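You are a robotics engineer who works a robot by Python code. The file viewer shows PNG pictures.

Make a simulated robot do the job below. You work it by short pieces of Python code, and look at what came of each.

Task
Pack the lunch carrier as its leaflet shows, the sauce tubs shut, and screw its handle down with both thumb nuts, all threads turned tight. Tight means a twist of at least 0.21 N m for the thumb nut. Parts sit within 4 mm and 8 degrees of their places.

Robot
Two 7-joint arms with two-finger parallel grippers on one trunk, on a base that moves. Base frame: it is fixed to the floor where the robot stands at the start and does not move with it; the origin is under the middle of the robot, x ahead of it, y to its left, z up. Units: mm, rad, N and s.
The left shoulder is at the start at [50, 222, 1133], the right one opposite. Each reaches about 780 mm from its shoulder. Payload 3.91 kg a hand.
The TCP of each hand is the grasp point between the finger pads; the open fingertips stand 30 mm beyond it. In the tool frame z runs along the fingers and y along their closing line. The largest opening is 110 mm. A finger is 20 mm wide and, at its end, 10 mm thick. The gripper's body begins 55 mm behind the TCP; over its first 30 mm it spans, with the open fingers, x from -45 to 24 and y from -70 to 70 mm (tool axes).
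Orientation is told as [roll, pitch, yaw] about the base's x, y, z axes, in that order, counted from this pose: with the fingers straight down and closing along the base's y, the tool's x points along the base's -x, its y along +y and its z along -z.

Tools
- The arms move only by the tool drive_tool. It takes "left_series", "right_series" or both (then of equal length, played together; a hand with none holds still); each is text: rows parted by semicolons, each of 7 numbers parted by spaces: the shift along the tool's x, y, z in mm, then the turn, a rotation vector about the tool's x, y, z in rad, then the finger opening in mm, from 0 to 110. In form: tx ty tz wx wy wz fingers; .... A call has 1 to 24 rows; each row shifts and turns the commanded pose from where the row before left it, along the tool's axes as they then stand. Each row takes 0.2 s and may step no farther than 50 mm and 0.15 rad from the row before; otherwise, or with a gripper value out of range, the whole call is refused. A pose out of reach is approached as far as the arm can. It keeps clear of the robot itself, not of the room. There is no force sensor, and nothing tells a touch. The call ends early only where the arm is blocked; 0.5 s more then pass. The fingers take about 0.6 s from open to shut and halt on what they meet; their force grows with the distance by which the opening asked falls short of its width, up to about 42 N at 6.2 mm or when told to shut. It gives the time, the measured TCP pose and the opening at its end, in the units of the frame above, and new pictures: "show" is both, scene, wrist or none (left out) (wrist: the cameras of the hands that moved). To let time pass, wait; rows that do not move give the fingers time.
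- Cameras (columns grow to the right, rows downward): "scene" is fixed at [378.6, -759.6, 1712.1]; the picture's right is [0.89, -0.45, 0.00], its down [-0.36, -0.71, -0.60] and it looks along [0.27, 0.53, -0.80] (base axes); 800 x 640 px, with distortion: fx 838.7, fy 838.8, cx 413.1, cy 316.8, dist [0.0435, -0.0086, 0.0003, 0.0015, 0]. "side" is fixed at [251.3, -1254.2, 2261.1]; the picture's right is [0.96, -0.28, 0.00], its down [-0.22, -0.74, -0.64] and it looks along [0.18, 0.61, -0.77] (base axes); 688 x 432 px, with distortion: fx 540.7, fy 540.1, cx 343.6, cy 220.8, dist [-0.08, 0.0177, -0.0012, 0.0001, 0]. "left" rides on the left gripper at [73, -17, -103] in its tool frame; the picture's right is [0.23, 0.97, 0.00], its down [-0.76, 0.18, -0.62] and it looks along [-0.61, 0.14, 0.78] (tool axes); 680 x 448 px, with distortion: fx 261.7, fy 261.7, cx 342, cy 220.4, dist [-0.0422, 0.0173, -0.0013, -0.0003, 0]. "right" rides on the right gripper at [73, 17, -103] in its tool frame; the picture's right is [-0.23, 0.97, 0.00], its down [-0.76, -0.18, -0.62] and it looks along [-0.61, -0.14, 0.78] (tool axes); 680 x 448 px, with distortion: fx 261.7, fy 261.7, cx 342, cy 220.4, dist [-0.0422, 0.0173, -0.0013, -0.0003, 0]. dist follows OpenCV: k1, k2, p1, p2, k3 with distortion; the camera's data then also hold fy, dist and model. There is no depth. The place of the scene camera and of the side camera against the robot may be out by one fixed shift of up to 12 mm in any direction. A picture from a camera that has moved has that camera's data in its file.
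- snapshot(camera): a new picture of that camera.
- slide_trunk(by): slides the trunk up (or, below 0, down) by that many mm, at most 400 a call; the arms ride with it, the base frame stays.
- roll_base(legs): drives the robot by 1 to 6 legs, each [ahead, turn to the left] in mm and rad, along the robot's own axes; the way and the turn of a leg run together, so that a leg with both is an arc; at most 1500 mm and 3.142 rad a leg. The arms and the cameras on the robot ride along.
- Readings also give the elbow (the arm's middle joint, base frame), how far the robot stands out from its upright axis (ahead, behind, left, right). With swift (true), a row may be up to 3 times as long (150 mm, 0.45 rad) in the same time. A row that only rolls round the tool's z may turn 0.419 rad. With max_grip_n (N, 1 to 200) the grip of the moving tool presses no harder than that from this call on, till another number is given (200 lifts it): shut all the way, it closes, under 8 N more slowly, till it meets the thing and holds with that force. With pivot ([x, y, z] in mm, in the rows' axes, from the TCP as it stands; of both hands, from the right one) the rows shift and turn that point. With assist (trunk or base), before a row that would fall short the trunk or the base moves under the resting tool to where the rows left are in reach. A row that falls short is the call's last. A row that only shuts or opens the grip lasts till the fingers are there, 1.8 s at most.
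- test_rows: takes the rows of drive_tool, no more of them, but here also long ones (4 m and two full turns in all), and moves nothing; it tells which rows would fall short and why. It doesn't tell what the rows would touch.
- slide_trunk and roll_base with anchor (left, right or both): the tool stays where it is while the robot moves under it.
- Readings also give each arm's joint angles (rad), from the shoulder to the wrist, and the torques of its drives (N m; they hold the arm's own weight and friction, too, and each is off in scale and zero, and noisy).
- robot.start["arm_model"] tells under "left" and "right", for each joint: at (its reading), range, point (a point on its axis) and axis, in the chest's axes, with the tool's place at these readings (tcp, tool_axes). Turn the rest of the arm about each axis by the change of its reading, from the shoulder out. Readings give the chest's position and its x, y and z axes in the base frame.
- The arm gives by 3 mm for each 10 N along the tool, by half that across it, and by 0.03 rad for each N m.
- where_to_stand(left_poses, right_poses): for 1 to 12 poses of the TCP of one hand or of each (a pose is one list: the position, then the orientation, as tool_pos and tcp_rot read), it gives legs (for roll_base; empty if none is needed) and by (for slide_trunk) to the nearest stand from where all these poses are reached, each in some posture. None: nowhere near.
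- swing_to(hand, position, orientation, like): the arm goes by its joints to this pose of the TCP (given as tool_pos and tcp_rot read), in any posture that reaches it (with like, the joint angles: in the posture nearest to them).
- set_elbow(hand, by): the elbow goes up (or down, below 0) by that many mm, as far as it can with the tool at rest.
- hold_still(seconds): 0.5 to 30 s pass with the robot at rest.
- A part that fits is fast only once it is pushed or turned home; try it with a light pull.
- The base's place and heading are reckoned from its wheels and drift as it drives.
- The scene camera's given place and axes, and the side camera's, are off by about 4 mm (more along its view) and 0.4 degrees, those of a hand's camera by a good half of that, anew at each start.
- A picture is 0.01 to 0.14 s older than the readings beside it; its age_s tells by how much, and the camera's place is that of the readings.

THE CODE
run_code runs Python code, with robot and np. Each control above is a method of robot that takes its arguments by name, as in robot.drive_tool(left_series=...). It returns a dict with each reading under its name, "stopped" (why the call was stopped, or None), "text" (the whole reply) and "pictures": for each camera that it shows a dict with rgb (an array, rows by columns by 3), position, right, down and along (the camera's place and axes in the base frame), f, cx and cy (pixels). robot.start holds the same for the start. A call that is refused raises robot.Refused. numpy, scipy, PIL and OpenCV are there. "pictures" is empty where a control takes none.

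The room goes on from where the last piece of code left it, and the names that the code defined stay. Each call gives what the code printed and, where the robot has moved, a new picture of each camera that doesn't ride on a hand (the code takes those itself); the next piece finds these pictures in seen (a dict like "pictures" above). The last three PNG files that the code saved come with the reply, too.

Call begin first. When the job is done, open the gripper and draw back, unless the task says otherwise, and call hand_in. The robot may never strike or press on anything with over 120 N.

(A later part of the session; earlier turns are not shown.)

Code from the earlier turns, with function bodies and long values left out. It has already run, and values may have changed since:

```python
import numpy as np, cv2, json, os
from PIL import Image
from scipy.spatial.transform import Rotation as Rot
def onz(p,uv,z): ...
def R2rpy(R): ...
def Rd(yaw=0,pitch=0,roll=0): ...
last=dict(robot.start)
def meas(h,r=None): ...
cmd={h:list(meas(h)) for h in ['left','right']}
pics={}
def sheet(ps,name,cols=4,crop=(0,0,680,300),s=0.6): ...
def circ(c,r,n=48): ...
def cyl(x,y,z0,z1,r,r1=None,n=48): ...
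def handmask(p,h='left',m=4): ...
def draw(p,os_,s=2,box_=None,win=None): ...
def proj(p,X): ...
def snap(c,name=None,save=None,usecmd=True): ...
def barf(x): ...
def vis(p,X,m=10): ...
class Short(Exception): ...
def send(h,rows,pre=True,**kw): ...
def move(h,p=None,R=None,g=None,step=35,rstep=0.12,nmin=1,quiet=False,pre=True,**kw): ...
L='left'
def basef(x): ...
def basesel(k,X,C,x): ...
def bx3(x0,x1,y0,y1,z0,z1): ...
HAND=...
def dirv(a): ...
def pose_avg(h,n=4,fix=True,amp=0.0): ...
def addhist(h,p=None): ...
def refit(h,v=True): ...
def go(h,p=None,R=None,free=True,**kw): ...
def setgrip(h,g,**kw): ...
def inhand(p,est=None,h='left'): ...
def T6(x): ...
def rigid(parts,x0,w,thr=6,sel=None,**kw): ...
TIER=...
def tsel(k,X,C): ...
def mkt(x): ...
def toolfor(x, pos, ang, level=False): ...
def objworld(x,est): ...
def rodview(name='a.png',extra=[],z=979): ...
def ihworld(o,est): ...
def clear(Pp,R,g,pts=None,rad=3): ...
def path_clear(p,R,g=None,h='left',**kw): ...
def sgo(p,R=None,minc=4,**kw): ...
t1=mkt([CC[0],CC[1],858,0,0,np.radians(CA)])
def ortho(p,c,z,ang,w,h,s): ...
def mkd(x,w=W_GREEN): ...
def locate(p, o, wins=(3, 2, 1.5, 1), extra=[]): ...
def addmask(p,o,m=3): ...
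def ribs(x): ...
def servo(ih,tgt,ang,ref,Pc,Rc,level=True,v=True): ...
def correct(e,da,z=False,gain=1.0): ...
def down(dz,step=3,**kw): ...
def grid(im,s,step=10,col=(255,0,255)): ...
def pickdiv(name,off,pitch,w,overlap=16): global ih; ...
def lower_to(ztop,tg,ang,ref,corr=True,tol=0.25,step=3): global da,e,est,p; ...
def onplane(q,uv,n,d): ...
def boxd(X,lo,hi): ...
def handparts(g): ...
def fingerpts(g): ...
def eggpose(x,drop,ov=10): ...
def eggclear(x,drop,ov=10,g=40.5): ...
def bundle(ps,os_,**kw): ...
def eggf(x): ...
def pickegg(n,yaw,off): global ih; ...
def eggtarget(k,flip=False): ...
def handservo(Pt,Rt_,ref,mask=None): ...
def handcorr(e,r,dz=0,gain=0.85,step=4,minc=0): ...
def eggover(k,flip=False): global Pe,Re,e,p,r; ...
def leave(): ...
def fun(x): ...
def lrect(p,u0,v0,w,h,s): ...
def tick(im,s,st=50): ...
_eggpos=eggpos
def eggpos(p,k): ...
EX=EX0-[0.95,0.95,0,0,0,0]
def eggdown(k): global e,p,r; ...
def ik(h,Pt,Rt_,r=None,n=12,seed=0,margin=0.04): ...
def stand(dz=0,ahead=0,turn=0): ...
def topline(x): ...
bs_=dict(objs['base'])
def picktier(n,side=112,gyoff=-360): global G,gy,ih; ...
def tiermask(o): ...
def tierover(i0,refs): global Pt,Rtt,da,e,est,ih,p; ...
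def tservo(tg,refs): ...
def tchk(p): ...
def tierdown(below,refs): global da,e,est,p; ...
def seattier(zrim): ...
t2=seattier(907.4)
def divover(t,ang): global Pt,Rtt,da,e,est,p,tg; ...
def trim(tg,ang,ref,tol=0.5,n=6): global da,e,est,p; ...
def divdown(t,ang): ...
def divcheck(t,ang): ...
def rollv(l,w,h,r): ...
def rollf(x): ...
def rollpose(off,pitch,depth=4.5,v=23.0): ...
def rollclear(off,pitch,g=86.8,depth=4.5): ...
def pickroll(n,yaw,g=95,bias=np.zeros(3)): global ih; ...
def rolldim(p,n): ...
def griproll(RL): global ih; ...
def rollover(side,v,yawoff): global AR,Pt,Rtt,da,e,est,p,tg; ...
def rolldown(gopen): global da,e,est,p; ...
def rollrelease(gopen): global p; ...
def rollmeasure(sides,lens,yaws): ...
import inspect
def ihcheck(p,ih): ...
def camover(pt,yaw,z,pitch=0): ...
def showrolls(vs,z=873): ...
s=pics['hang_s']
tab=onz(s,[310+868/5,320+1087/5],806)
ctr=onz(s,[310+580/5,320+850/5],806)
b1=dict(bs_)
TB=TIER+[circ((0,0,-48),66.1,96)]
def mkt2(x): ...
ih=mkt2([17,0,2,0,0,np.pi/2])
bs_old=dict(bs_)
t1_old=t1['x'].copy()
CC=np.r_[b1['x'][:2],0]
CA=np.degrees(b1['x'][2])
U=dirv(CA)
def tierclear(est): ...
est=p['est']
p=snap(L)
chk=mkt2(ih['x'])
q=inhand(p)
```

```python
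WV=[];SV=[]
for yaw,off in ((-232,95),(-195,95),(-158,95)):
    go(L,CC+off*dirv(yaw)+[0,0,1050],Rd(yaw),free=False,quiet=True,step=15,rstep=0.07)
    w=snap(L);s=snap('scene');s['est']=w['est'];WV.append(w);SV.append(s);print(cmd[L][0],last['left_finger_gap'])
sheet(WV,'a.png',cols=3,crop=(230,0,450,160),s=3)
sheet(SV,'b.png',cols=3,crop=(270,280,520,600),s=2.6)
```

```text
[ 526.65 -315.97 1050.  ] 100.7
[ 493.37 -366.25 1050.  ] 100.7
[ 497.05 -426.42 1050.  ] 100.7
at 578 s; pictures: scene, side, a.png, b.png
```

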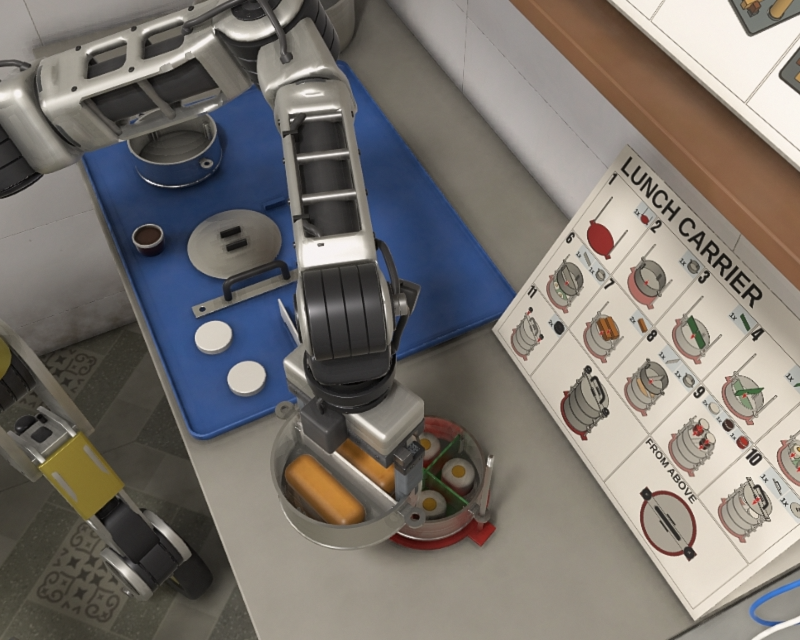

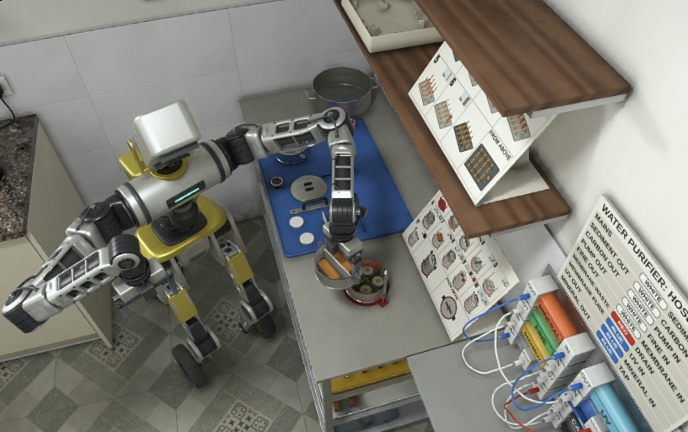

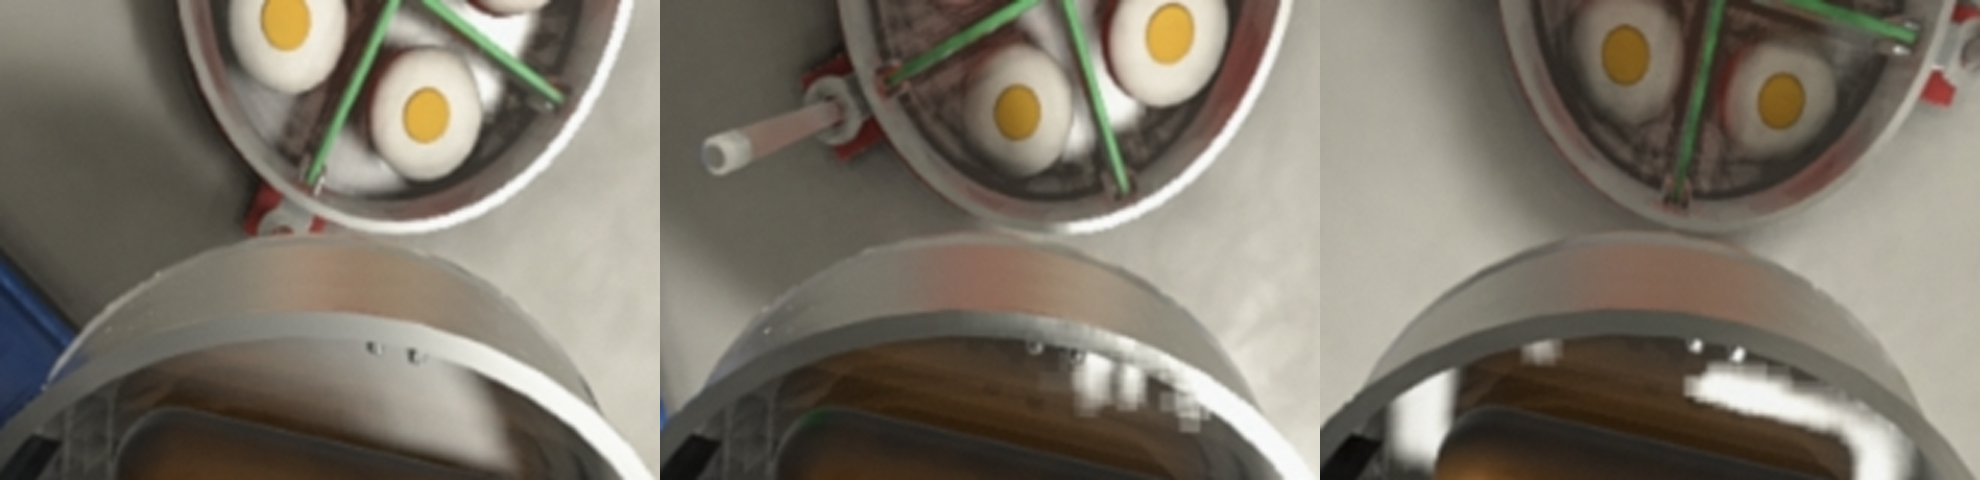

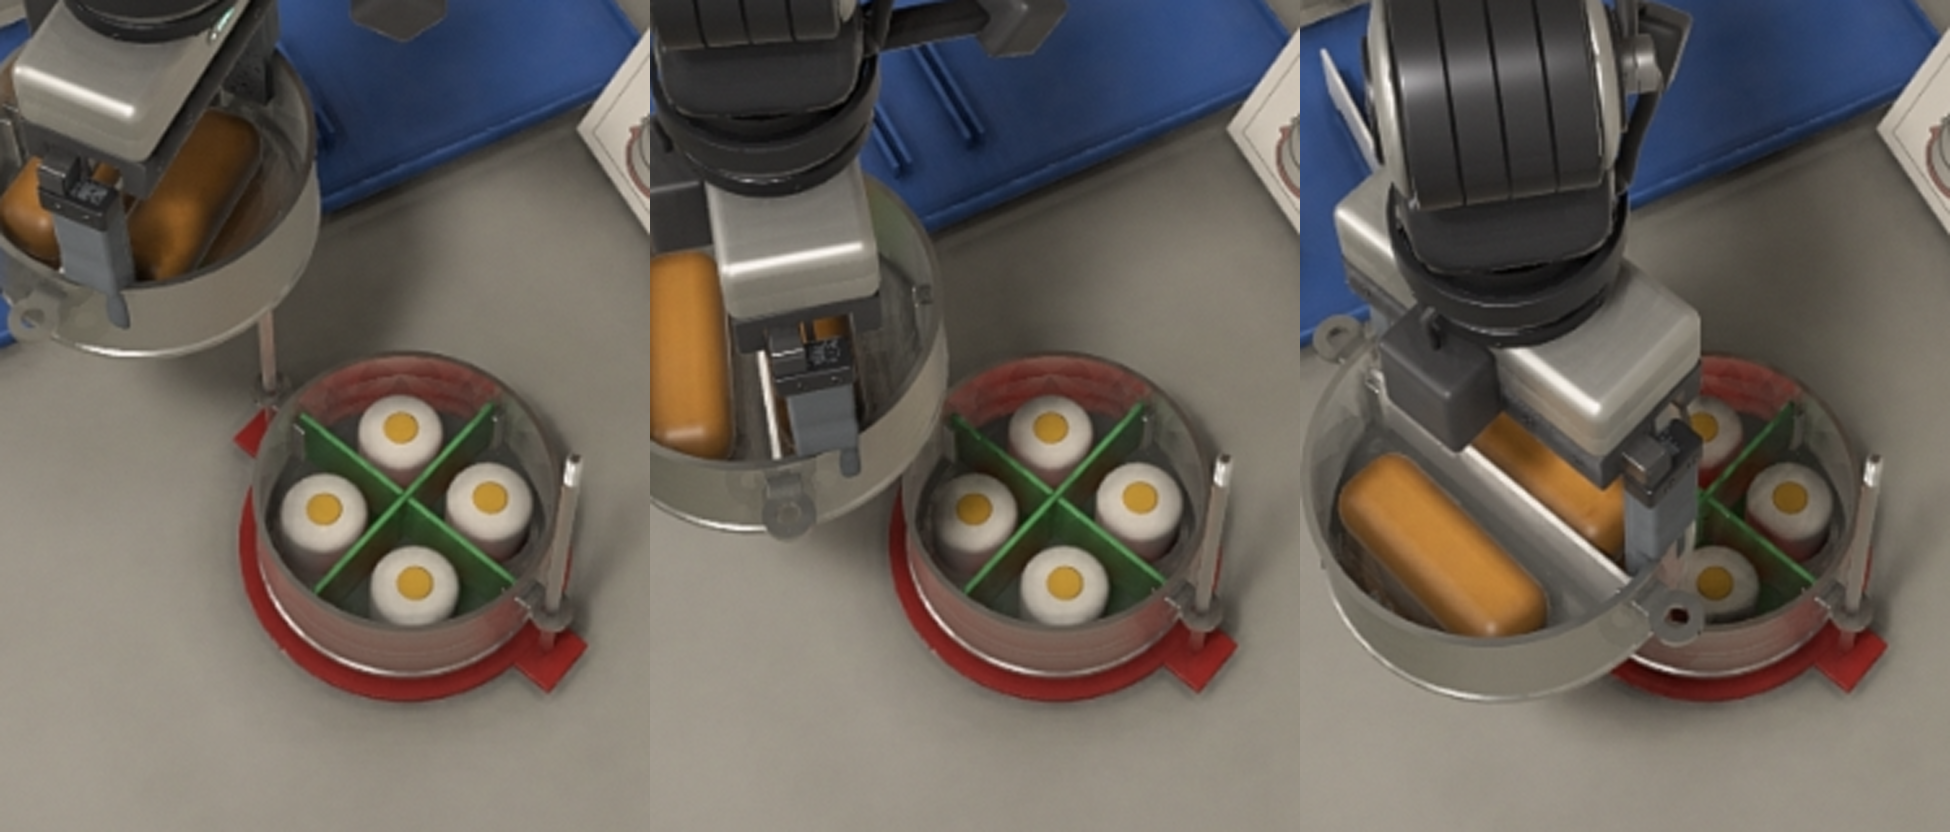

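```python
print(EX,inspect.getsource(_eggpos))
s=SV[0]
b1=dict(bs_);b1['x']=bs_['x'].copy();b1['fix']=[3,4,5,6,7,8,9]
b1['sel']=lambda k,X,C,x: basesel(k,X,C,x)&((proj(s,X)[:,1]>470)|(k==2)|(k==1)|((k==3)&(proj(s,X)[:,1]>405)))
t1=mkt([CC[0],CC[1],t1_old[2],0,0,np.radians(CA)]);t1['fix']=[2,3,4]
bundle([s],[b1,t1],wins=(3,2,1.5),poses=False);print(b1['x'][:2],np.degrees(b1['x'][2]),t1['x'][:3],np.degrees(t1['x'][5]))
from scipy import ndimage as ndi
def yolks(p,z,bx):
    im=p['rgb'].astype(float);y=(im[...,0]+im[...,1])/2-im[...,2];y[(im[...,1]<0.6*im[...,0])|(im[...,1]>im[...,0])]=0
    m=np.zeros_like(y,bool);m[bx[1]:bx[3],bx[0]:bx[2]]=1
    lab,n=ndi.label((y>65)&m);out=[]
    for i in range(1,n+1):
        k=lab==i
        if k.sum()>40:
            kk=ndi.binary_dilation(k,iterations=2);w=np.clip((y-25)/(np.median(y[k])-25),0,1)*kk;r_,c_=ndi.center_of_mass(w);out.append(onz(p,[c_,r_],z))
    return out
for z in (837,840,843):
    print(z,[np.round([(X-np.r_[b1['x'][:2],0])@dirv(np.degrees(b1['x'][2])+a) for a in(0,90)],1) for X in yolks(s,z,(375,430,480,525))])
Image.fromarray(draw(s,[b1,t1],s=7,box_=(350,390,510,560))).save('a.png')
```

```text
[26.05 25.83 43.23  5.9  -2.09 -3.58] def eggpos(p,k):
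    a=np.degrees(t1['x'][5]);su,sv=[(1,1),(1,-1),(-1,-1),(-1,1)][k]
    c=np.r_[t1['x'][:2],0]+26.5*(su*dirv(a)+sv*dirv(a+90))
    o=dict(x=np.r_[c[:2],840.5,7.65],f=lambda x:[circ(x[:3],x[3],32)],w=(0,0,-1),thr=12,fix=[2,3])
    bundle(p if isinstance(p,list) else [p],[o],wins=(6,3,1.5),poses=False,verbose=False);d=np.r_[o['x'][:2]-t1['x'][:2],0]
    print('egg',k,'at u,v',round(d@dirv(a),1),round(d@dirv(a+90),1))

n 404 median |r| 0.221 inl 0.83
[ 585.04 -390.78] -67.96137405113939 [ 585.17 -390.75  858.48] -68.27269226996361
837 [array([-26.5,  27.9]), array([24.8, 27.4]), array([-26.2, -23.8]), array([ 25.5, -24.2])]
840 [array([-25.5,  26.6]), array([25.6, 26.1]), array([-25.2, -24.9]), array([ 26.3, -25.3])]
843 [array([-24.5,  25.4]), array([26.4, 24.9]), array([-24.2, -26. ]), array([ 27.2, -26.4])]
at 578 s; pictures: a.png
```

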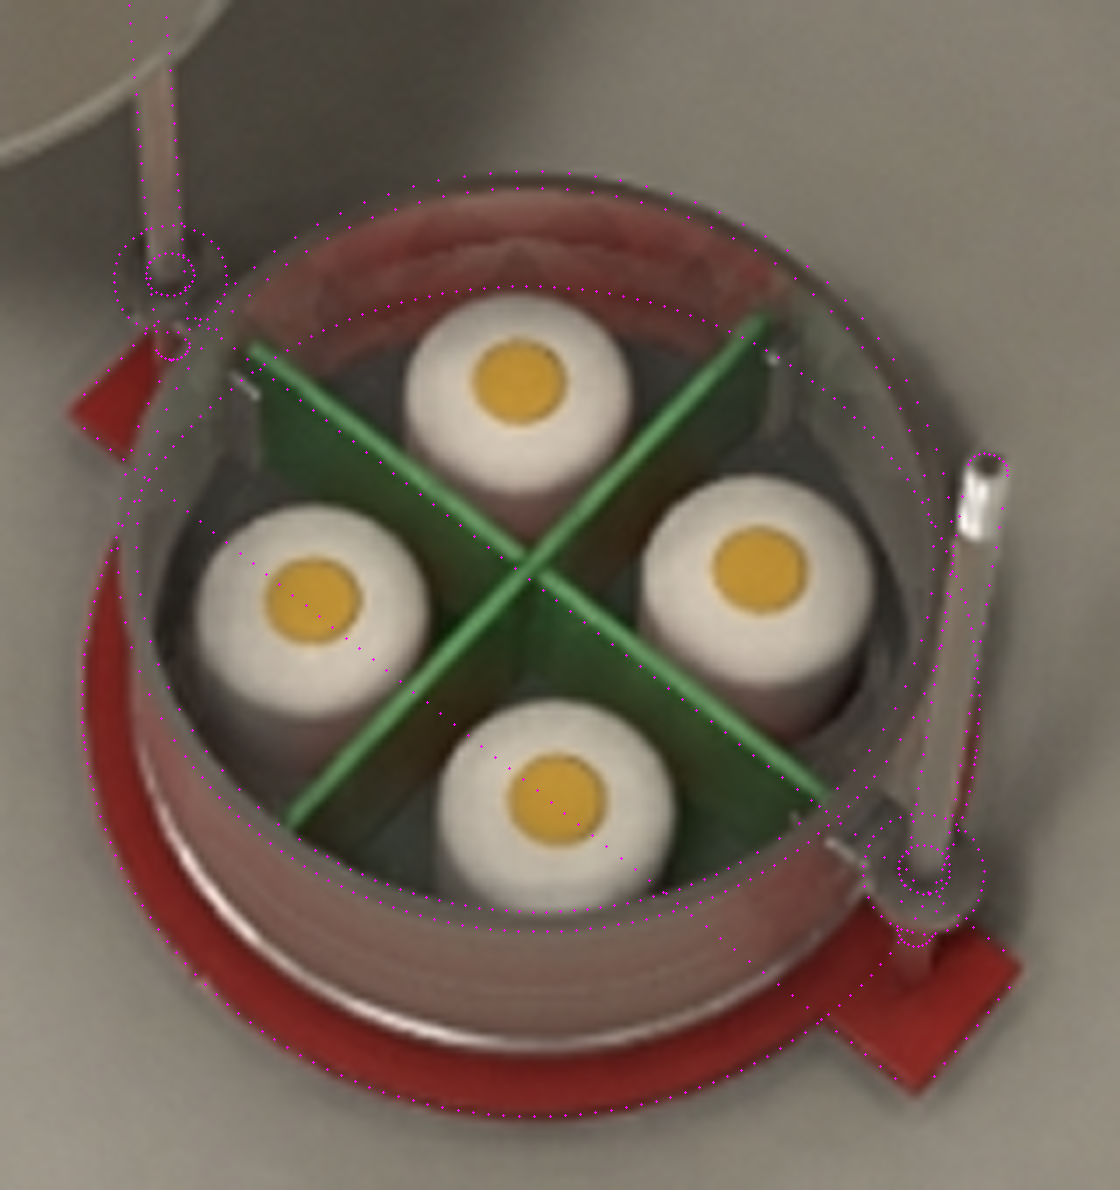

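```python
bs_['x']=b1['x'].copy();CC=np.r_[b1['x'][:2],0];RC=CC.copy();CA=np.degrees(b1['x'][2])-0.05;U=dirv(CA);t1.pop('fix')
def wq(p):
    q=inhand(p);q['mask']=handmask(p,L,2);return q
def sq(s,est,g=None):
    # scene picture in the hand frame, with the hand's silhouette masked
    q=inhand(s,est);m=np.zeros(s['rgb'].shape[:2],np.uint8);g=last['left_finger_gap'] if g is None else g;e_=g/2
    parts=list(HAND.values())+[cyl(0,0,-260,-140,52,n=16)]
    for k in(1,-1): parts+=[bx3(-10,10,k*e_,k*(e_+10),-40,30),bx3(-10,10,k*e_,k*(e_+14.5),-45,0),bx3(-14,14,k*e_,k*(e_+16),-66,-43)]
    for V in parts: cv2.fillConvexPoly(m,cv2.convexHull(proj(s,V@est[1].T+est[0]).round().astype(np.int32)),1)
    q['mask']=cv2.dilate(m,np.ones((3,3),np.uint8))>0;return q
print(type(p['mask']),p['mask'].dtype,p['mask'].mean())
ih=mkt2([17.3,0.3,-1.8,0,0,np.radians(90.8)])
bundle([wq(w) for w in WV+[pics['hang']]]+[sq(s,s['est']) for s in SV],[ih],wins=(3,2,1.5),poses=False);print(ih['x'][:3],np.degrees(ih['x'][3:]))
tg=RC+[0,0,982+12.2]
Pt,Rtt=toolfor(ih['x'],tg,CA,True);print(Pt,np.degrees(R2rpy(Rtt)))
go(L,[Pt[0],Pt[1],1050],Rtt,free=False,quiet=True,step=15)
print(tierclear((cmd[L][0],cmd[L][1])))
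go(L,Pt+[0,0,12],Rtt,free=False,quiet=True,step=6)
w=snap(L);s=snap('scene')
Image.fromarray(draw(s,[bs_,ihworld(ih,w['est'])],s=6,box_=(330,340,530,560))).save('a.png')
Image.fromarray(draw(w,[bs_,t1,ihworld(ih,w['est'])],s=3.5,box_=(140,0,520,260))).save('b.png')
```

```text
<class 'numpy.ndarray'> bool 0.41893710609243695
n 1337 median |r| 0.36 inl 0.69
[16.63  0.34 -2.1 ] [ 0.44  0.99 89.91]
[ 600.36 -384.21  996.01] [  -0.44   -0.99 -157.92]
[np.float64(17.7), np.float64(17.7)]
at 586 s; pictures: scene, side, a.png, b.png
```

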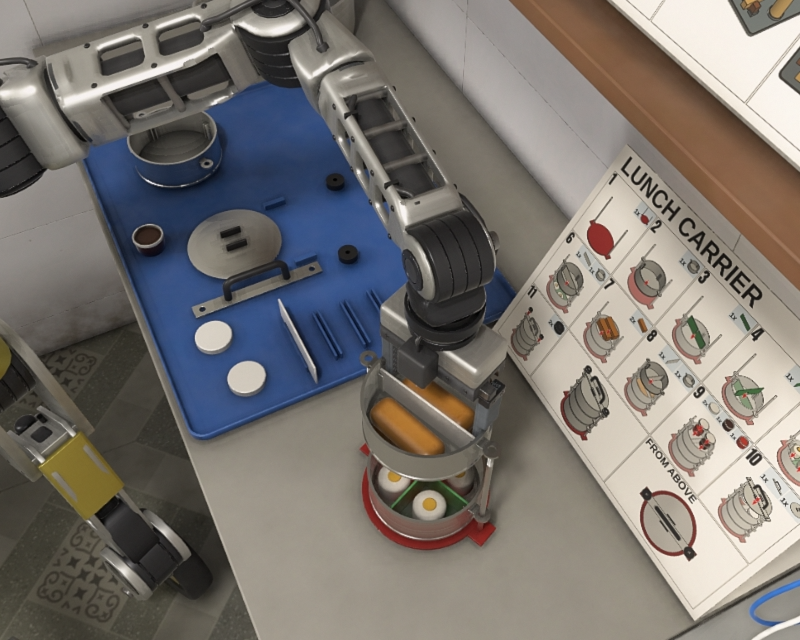

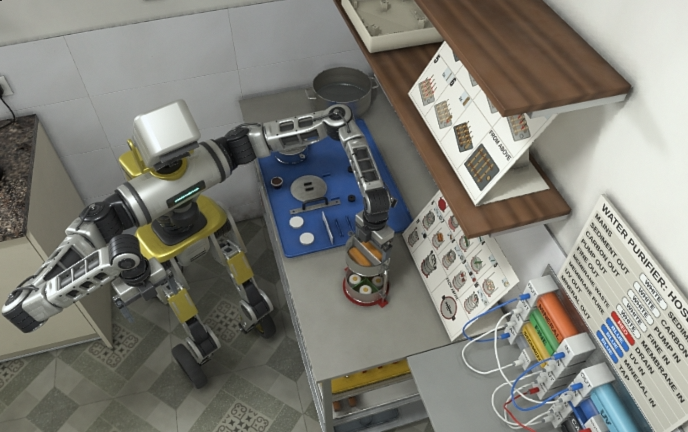

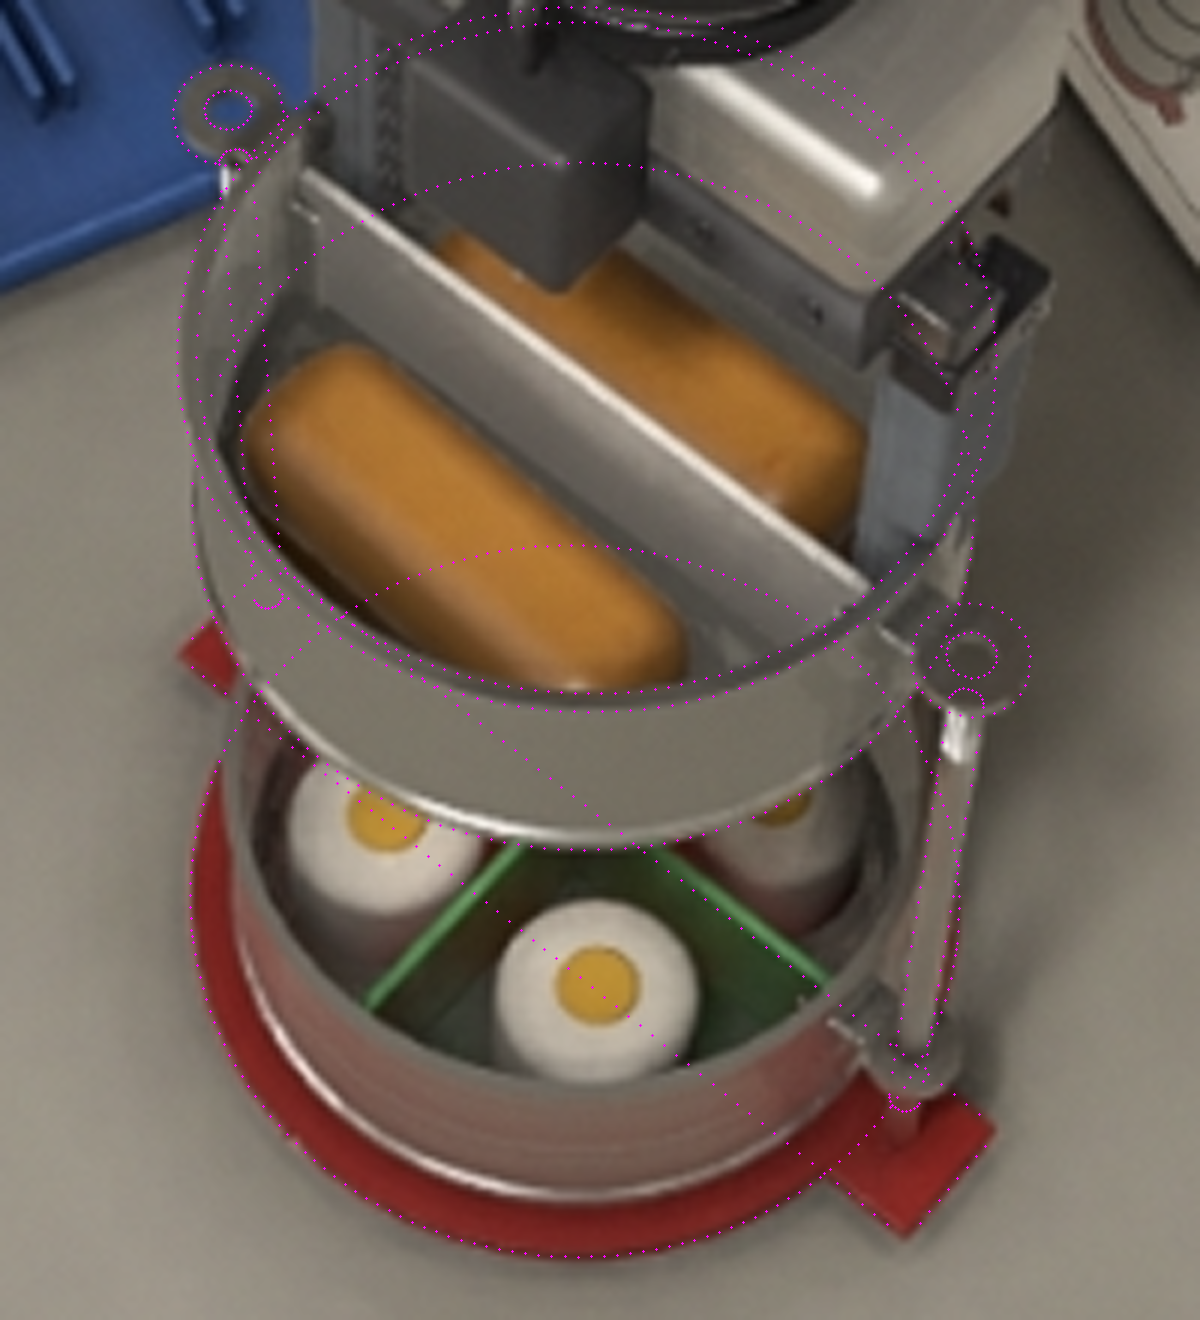

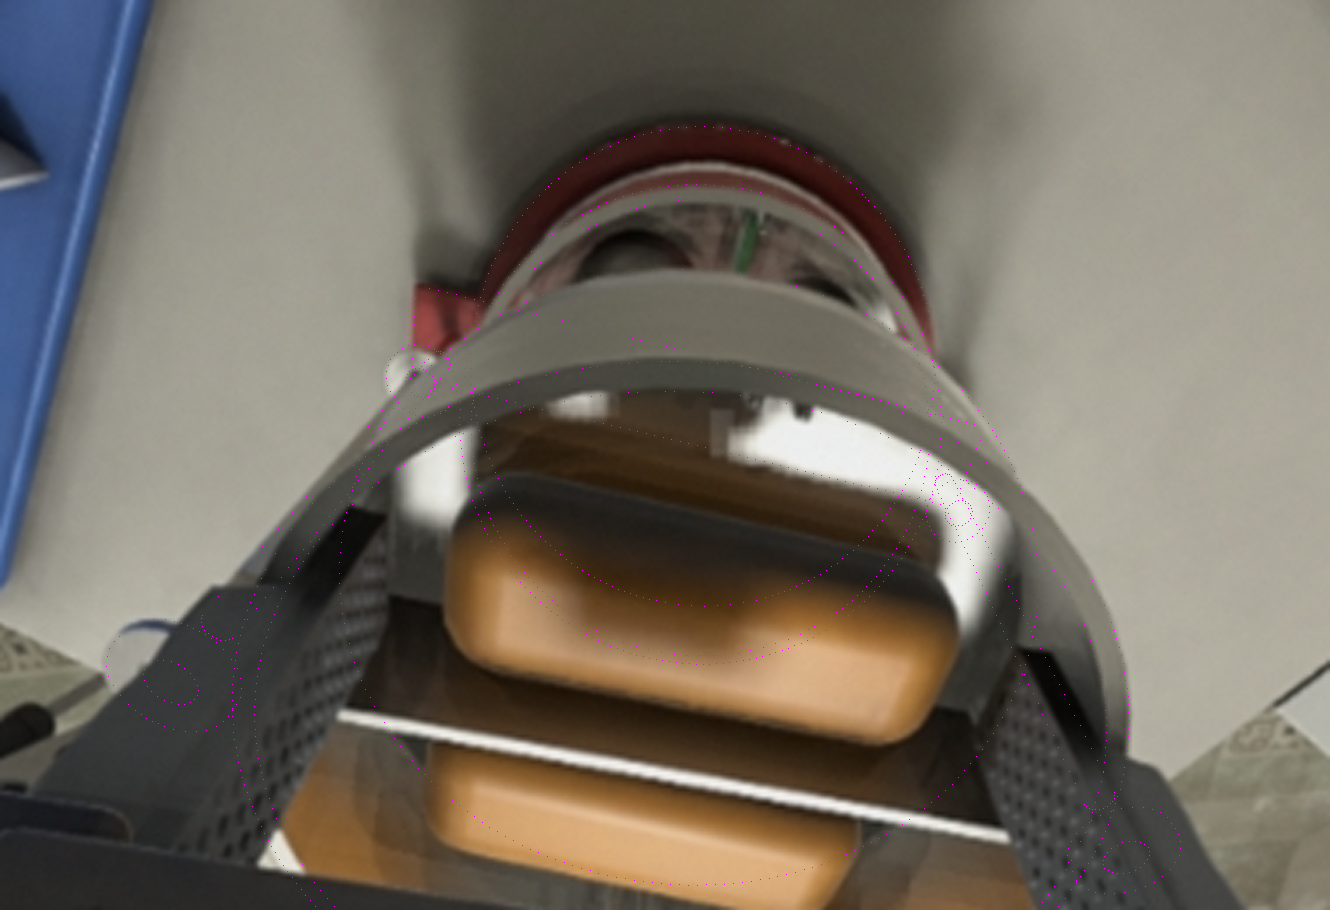

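```python
def worldx(x,est):
    c,Rw=objworld(x,est);a=np.arctan2(Rw[1,0],Rw[0,0]);rv=Rot.from_matrix(Rw@Rot.from_euler('z',-a).as_matrix()).as_rotvec();return np.r_[c,rv[:2],a]
def sservo(tg,base=False):
    w=snap(L);s=snap('scene');est=w['est'];x0=worldx(ih['x'],est)
    o=mkt2(x0);o['fix']=[2,3,4];s2=dict(s);s2['mask']=sq(s,est)['mask']
    bundle([s2],[o],wins=(2.5,1.5,1),poses=False,verbose=False)
    if base:
        bb=dict(bs_);bb['x']=bs_['x'].copy();bb['fix']=[3,4,5,6,7,8,9];bb['sel']=lambda k,X,C,x: basesel(k,X,C,x)&(k<2)&(proj(s,X)[:,1]>480)
        bundle([s],[bb],wins=(2.5,1.5,1),poses=False,verbose=False);print('  base moved',bb['x'][:2]-bs_['x'][:2],np.degrees(bb['x'][2]-bs_['x'][2]))
    e=o['x'][:3]-tg;da=(np.degrees(o['x'][5])-CA+90)%180-90
    print('scene err',e,'%.2f'%da,'| by hand',x0[:3]-tg,'%.2f'%((np.degrees(x0[5])-CA+90)%180-90),'tilt',np.degrees(x0[3:5]),'hand-cmd',est[0]-cmd[L][0],last['left_finger_gap'])
    Image.fromarray(draw(s,[o],s=6,box_=(330,340,530,560))).save('a.png')
    return e,da
def scorr(e,da,dz,gain=0.6,step=3):
    R=Rot.from_euler('z',-da*gain*(abs(da)>0.12),degrees=True).as_matrix();c,_=objworld(ih['x'],cmd[L])
    go(L,c+R@(cmd[L][0]-c)-gain*e*[1,1,0]+[0,0,dz],R@cmd[L][1],free=False,quiet=True,step=step)
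e,da=sservo(tg)
scorr(e,da,4-e[2]);e,da=sservo(tg)
scorr(e,da,0-e[2],gain=0.5);e,da=sservo(tg,True)
```

```text
scene err [ 0.4   0.49 10.4 ] 0.19 | by hand [-0.41  0.27 10.4 ] 0.23 tilt [ 0.22 -0.21] hand-cmd [-0.44  0.32 -1.52] 100.8
scene err [0.14 0.51 4.35] 0.10 | by hand [-0.61 -0.1   4.35] 0.22 tilt [ 0.19 -0.19] hand-cmd [-0.41  0.28 -1.18] 100.9
  base moved [ 0.13 -0.09] -0.11059945498967795
scene err [ 0.66  0.85 -0.72] 0.23 | by hand [ 0.19 -0.3  -0.72] 0.25 tilt [ 0.19 -0.21] hand-cmd [ 0.46  0.34 -1.9 ] 100.9
at 594 s; pictures: scene, side, a.png
```

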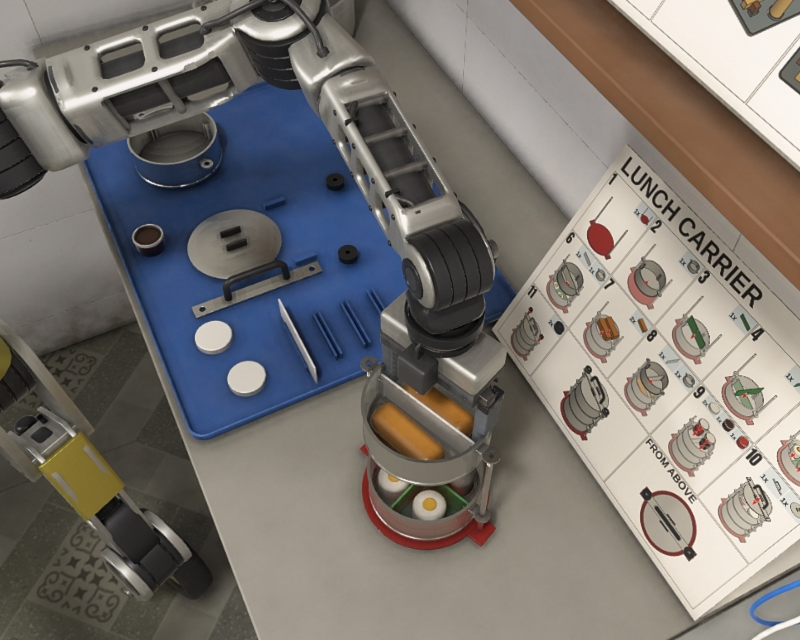

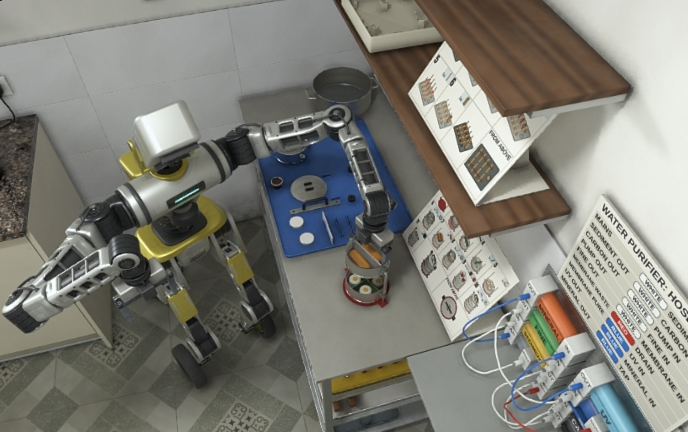

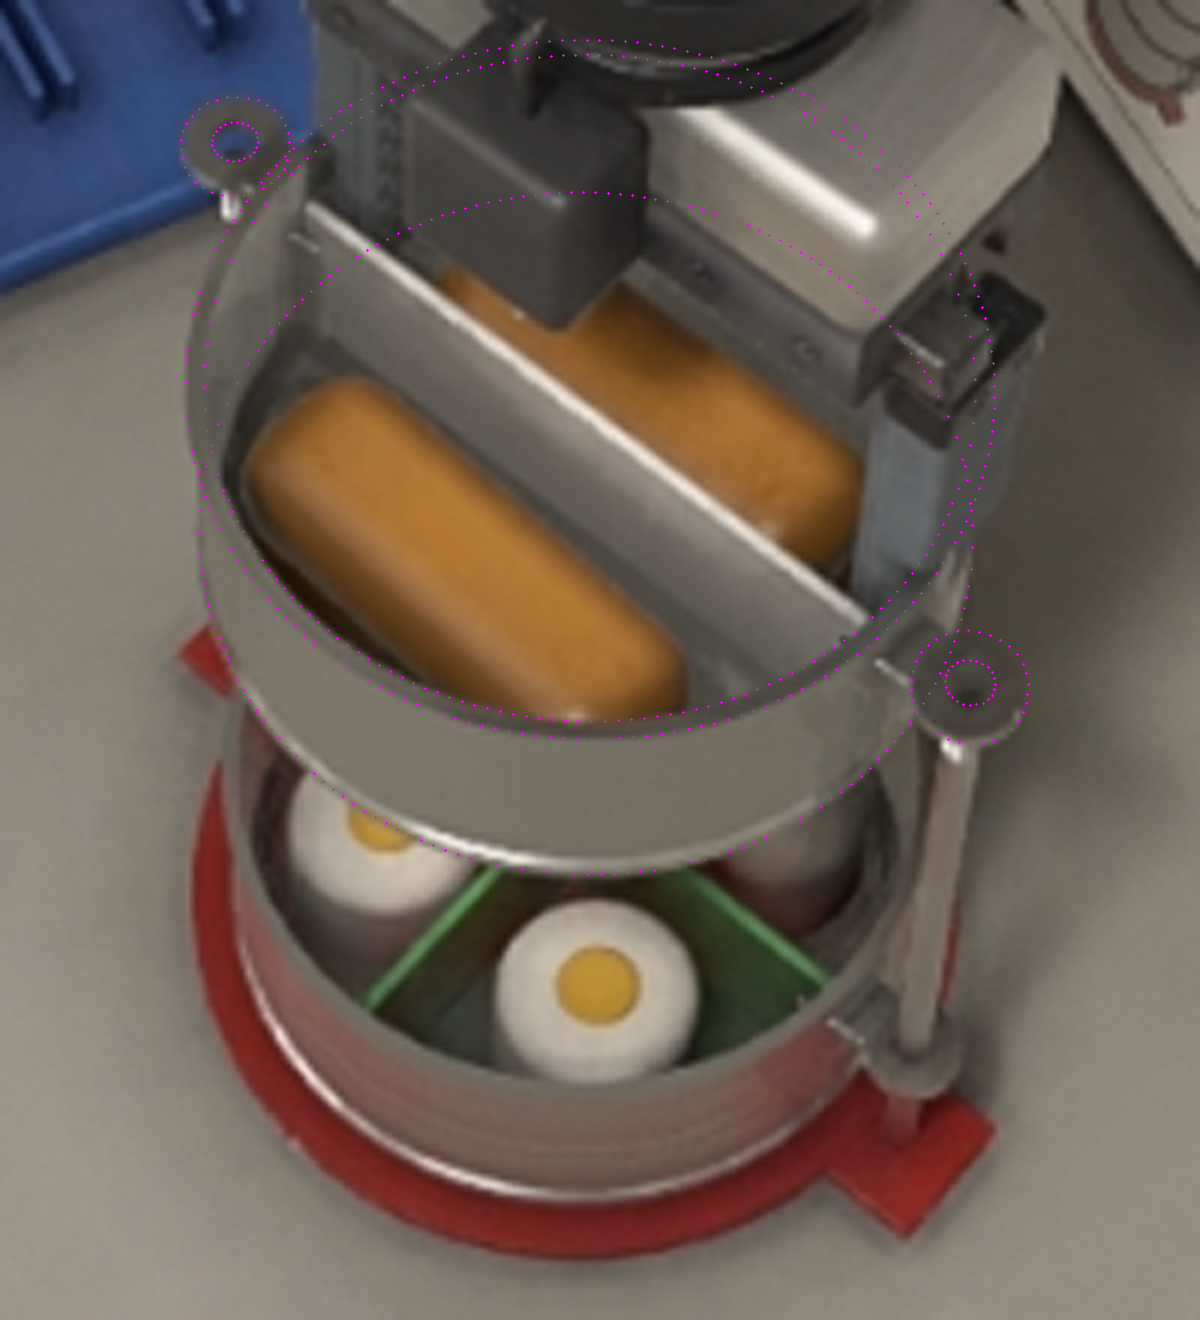

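```python
scorr(np.array([0.4,0.3,0]),0.23,-4.5,gain=0.6,step=1.5);e,da=sservo(tg,True)
scorr(e*0,0,-4.5,step=1.5);e,da=sservo(tg,True)
```

```text
base moved [ 0.1  -0.07] -0.08792407038911454
scene err [ 0.07  0.85 -5.23] -0.34 | by hand [-0.61 -0.07 -5.23] -0.29 tilt [ 0.34 -0.32] hand-cmd [-0.07  0.64 -1.85] 101.0
  base moved [ 0.1  -0.06] -0.07892530258388258
scene err [ 0.5   0.59 -9.51] -0.35 | by hand [-0.55  0.14 -9.51] -0.32 tilt [ 0.34 -0.27] hand-cmd [ 0.    0.83 -1.65] 101.0
at 602 s; pictures: scene, side, a.png
```

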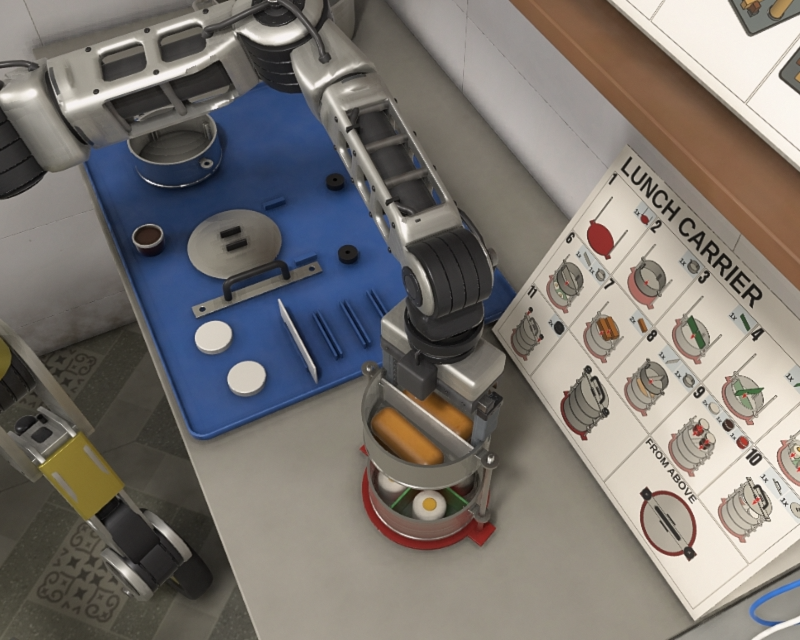

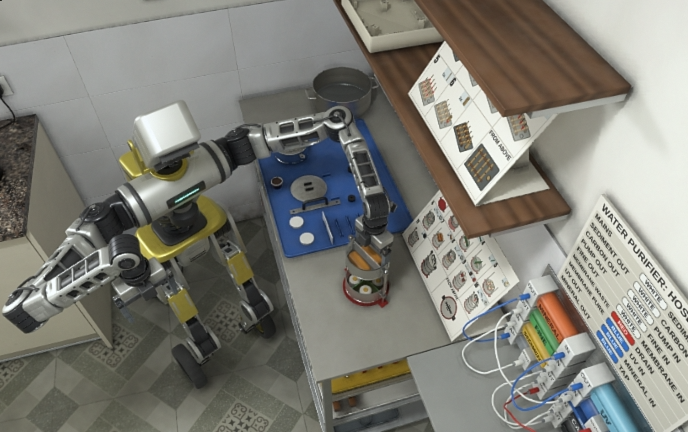

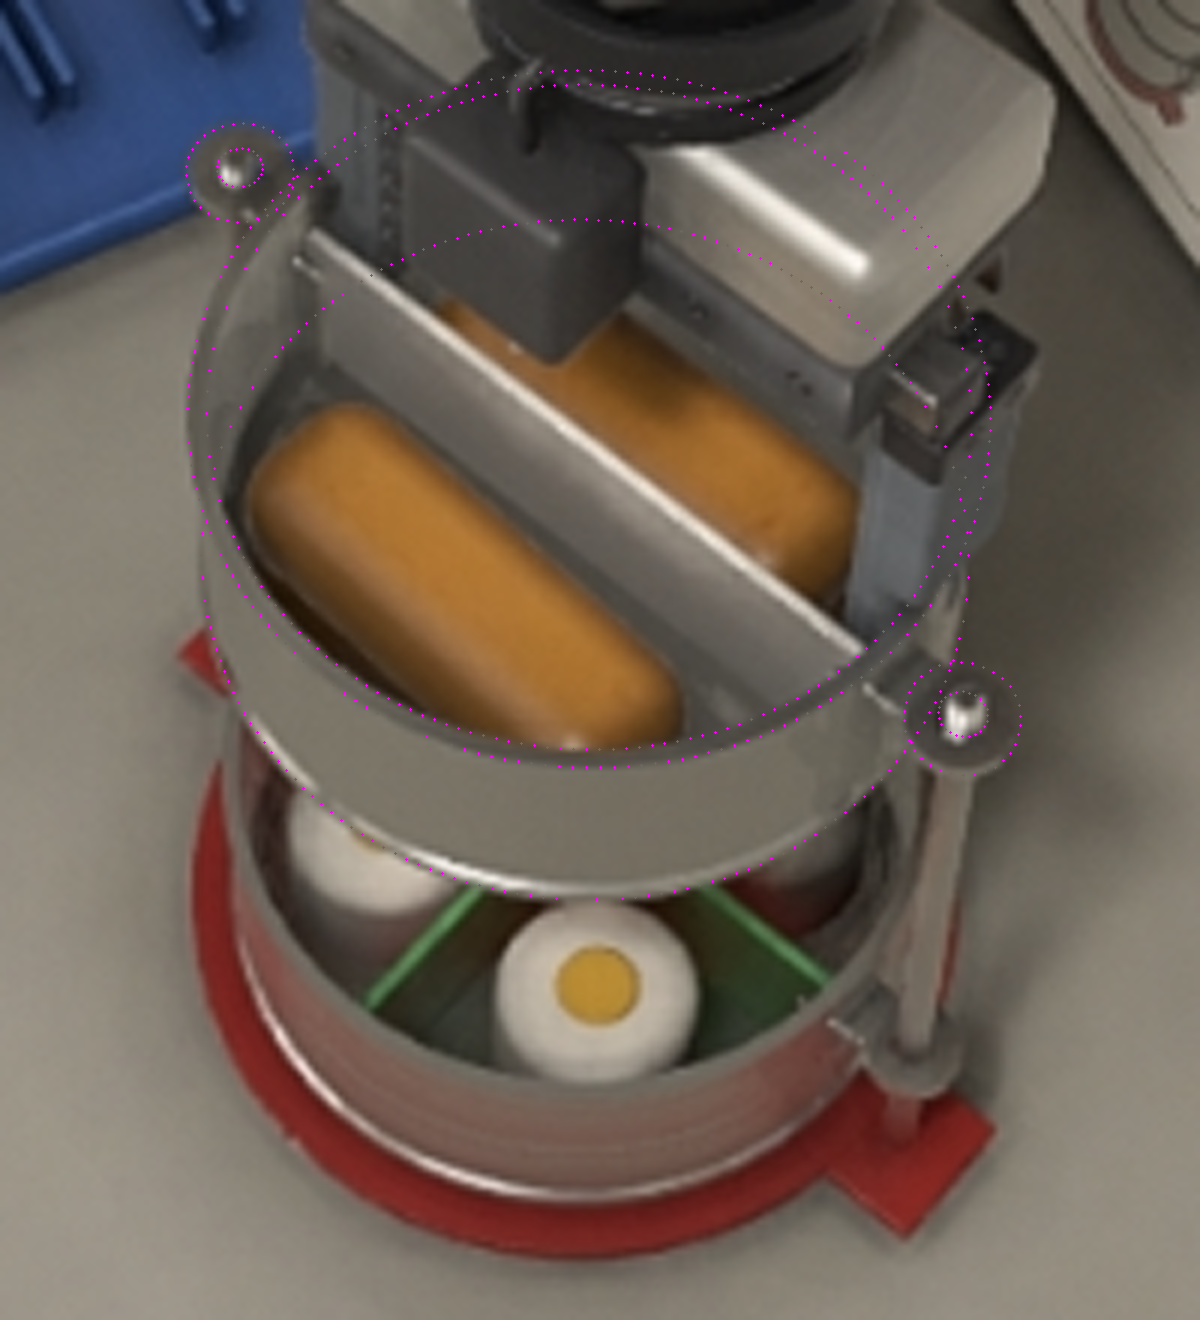

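```python
tg=np.r_[RC[:2],906.5];e=e+[0,0,982+12.2-906.5]
print(clear(cmd[L][0]-[0,0,e[2]],cmd[L][1],101))
for z in (40,10,4,1.0,-1.0):
    scorr(e*[1,1,0]-[0.4,0.5,0],da,z-e[2],gain=0.35*(z>3),step=6 if z>9 else 1.5);e,da=sservo(tg,z in(40,4,-1.0))
    if e[2]>z+1.5: print('held up');break
```

```text
('s1', np.float64(8.8))
  base moved [ 0.11 -0.07] -0.11072509142441823
scene err [ 0.81  0.67 39.79] -0.08 | by hand [-0.32 -0.81 39.79] -0.18 tilt [ 0.34 -0.28] hand-cmd [ 0.27 -0.08 -1.86] 100.8
scene err [0.68 1.07 9.58] -0.24 | by hand [-0.47 -0.47  9.58] -0.25 tilt [ 0.36 -0.31] hand-cmd [ 0.26  0.3  -2.27] 100.8
  base moved [0.08 0.  ] -0.10912156620270409
scene err [0.45 1.12 4.06] -0.26 | by hand [-1.2  -0.32  4.06] -0.24 tilt [ 0.27 -0.24] hand-cmd [-0.35  0.63 -2.24] 100.8
scene err [0.63 1.18 1.58] -0.46 | by hand [-1.13 -0.28  1.58] -0.21 tilt [ 0.28 -0.24] hand-cmd [-0.29  0.68 -1.66] 101.4
  base moved [ 0.09 -0.01] -0.12727901999679217
scene err [ 0.84  1.44 -0.58] -0.37 | by hand [-1.06 -0.69 -0.58] -0.21 tilt [ 0.16 -0.38] hand-cmd [-0.22  0.27 -1.22] 101.4
at 620 s; pictures: scene, side, a.png
```

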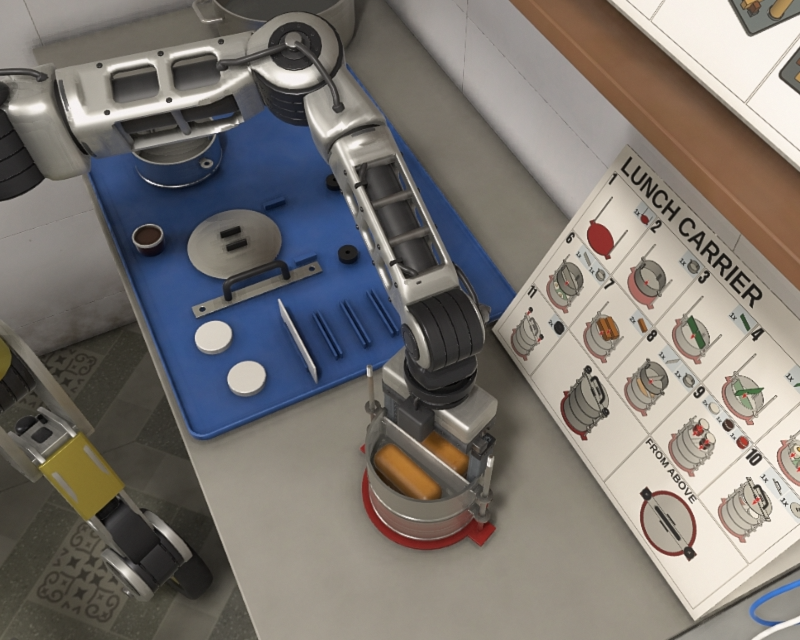

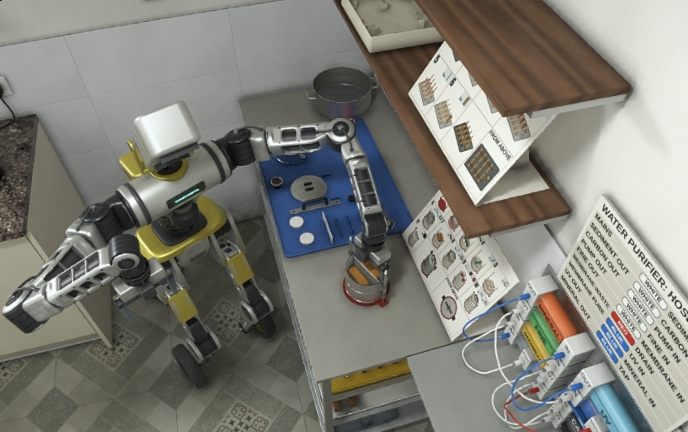

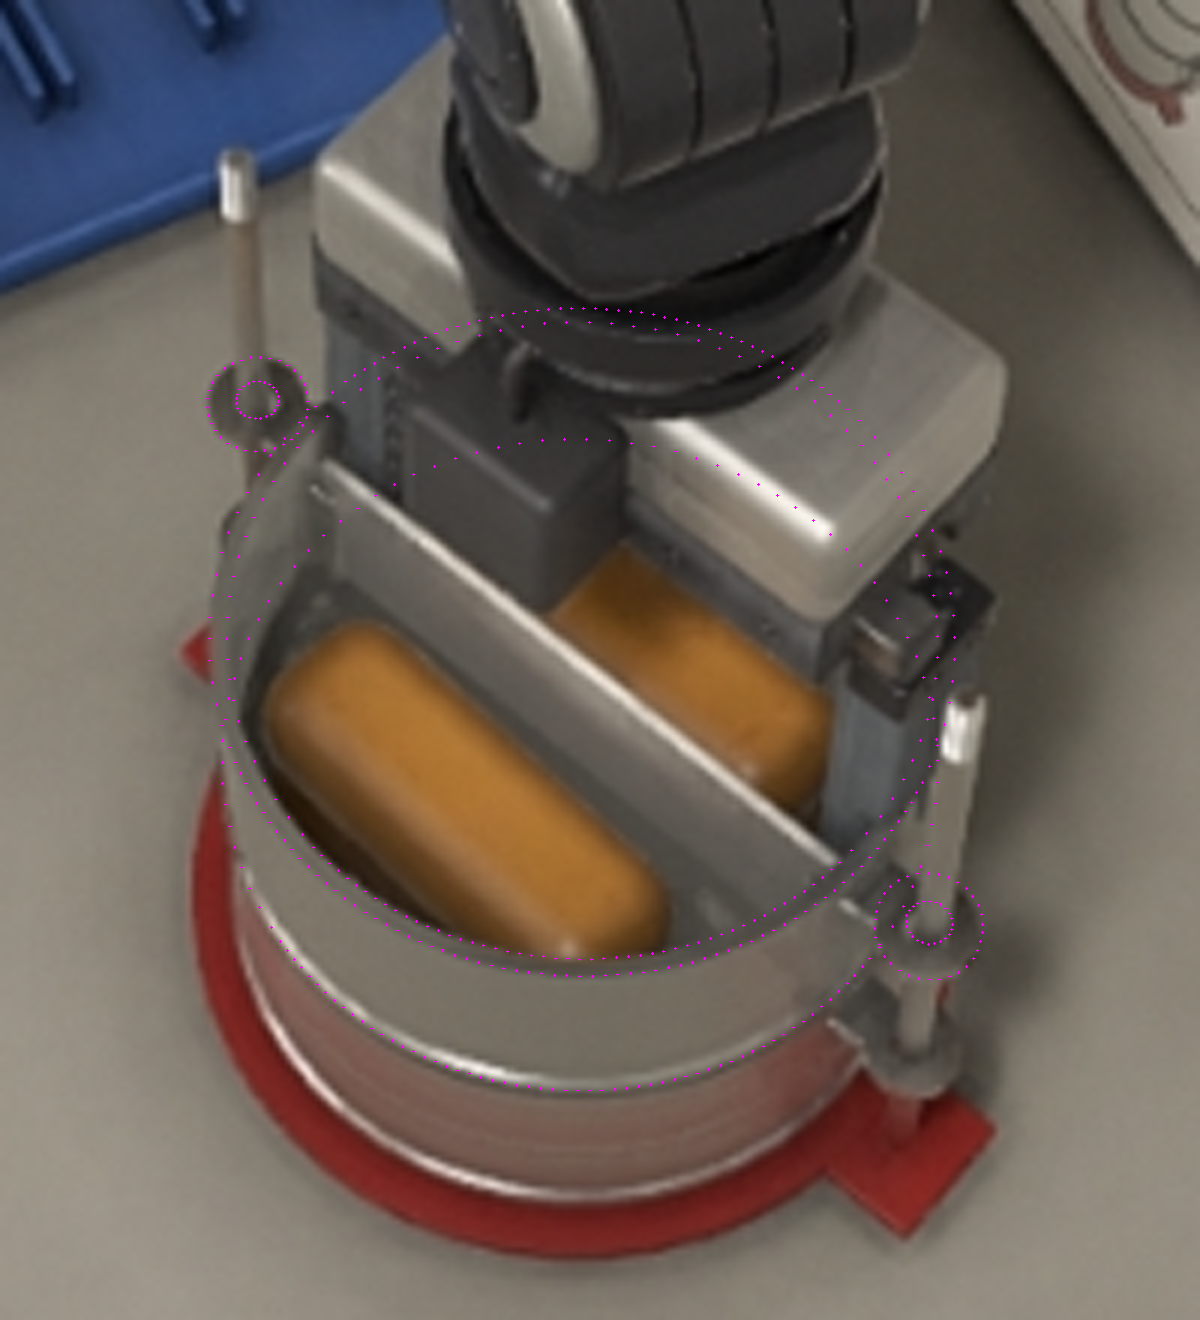

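```python
for i in range(3):
    scorr(e*0,0,-1.3,step=1.5);e,da=sservo(tg)
    hz=meas(L)[0][2]-cmd[L][0][2];print(hz)
    if hz>-0.3:break
```

```text
scene err [ 0.93  1.61 -1.17] -0.49 | by hand [-1.11 -0.73 -1.17] -0.22 tilt [-0.06 -0.47] hand-cmd [-0.27  0.23 -0.5 ] 101.5
-1.2621901556652801
scene err [ 1.07  1.73 -1.49] -0.45 | by hand [-0.77 -0.89 -1.49] -0.15 tilt [-0.08 -0.53] hand-cmd [0.06 0.09 0.49] 101.5
-0.06219015566534836
at 626 s; pictures: scene, side, a.png
```

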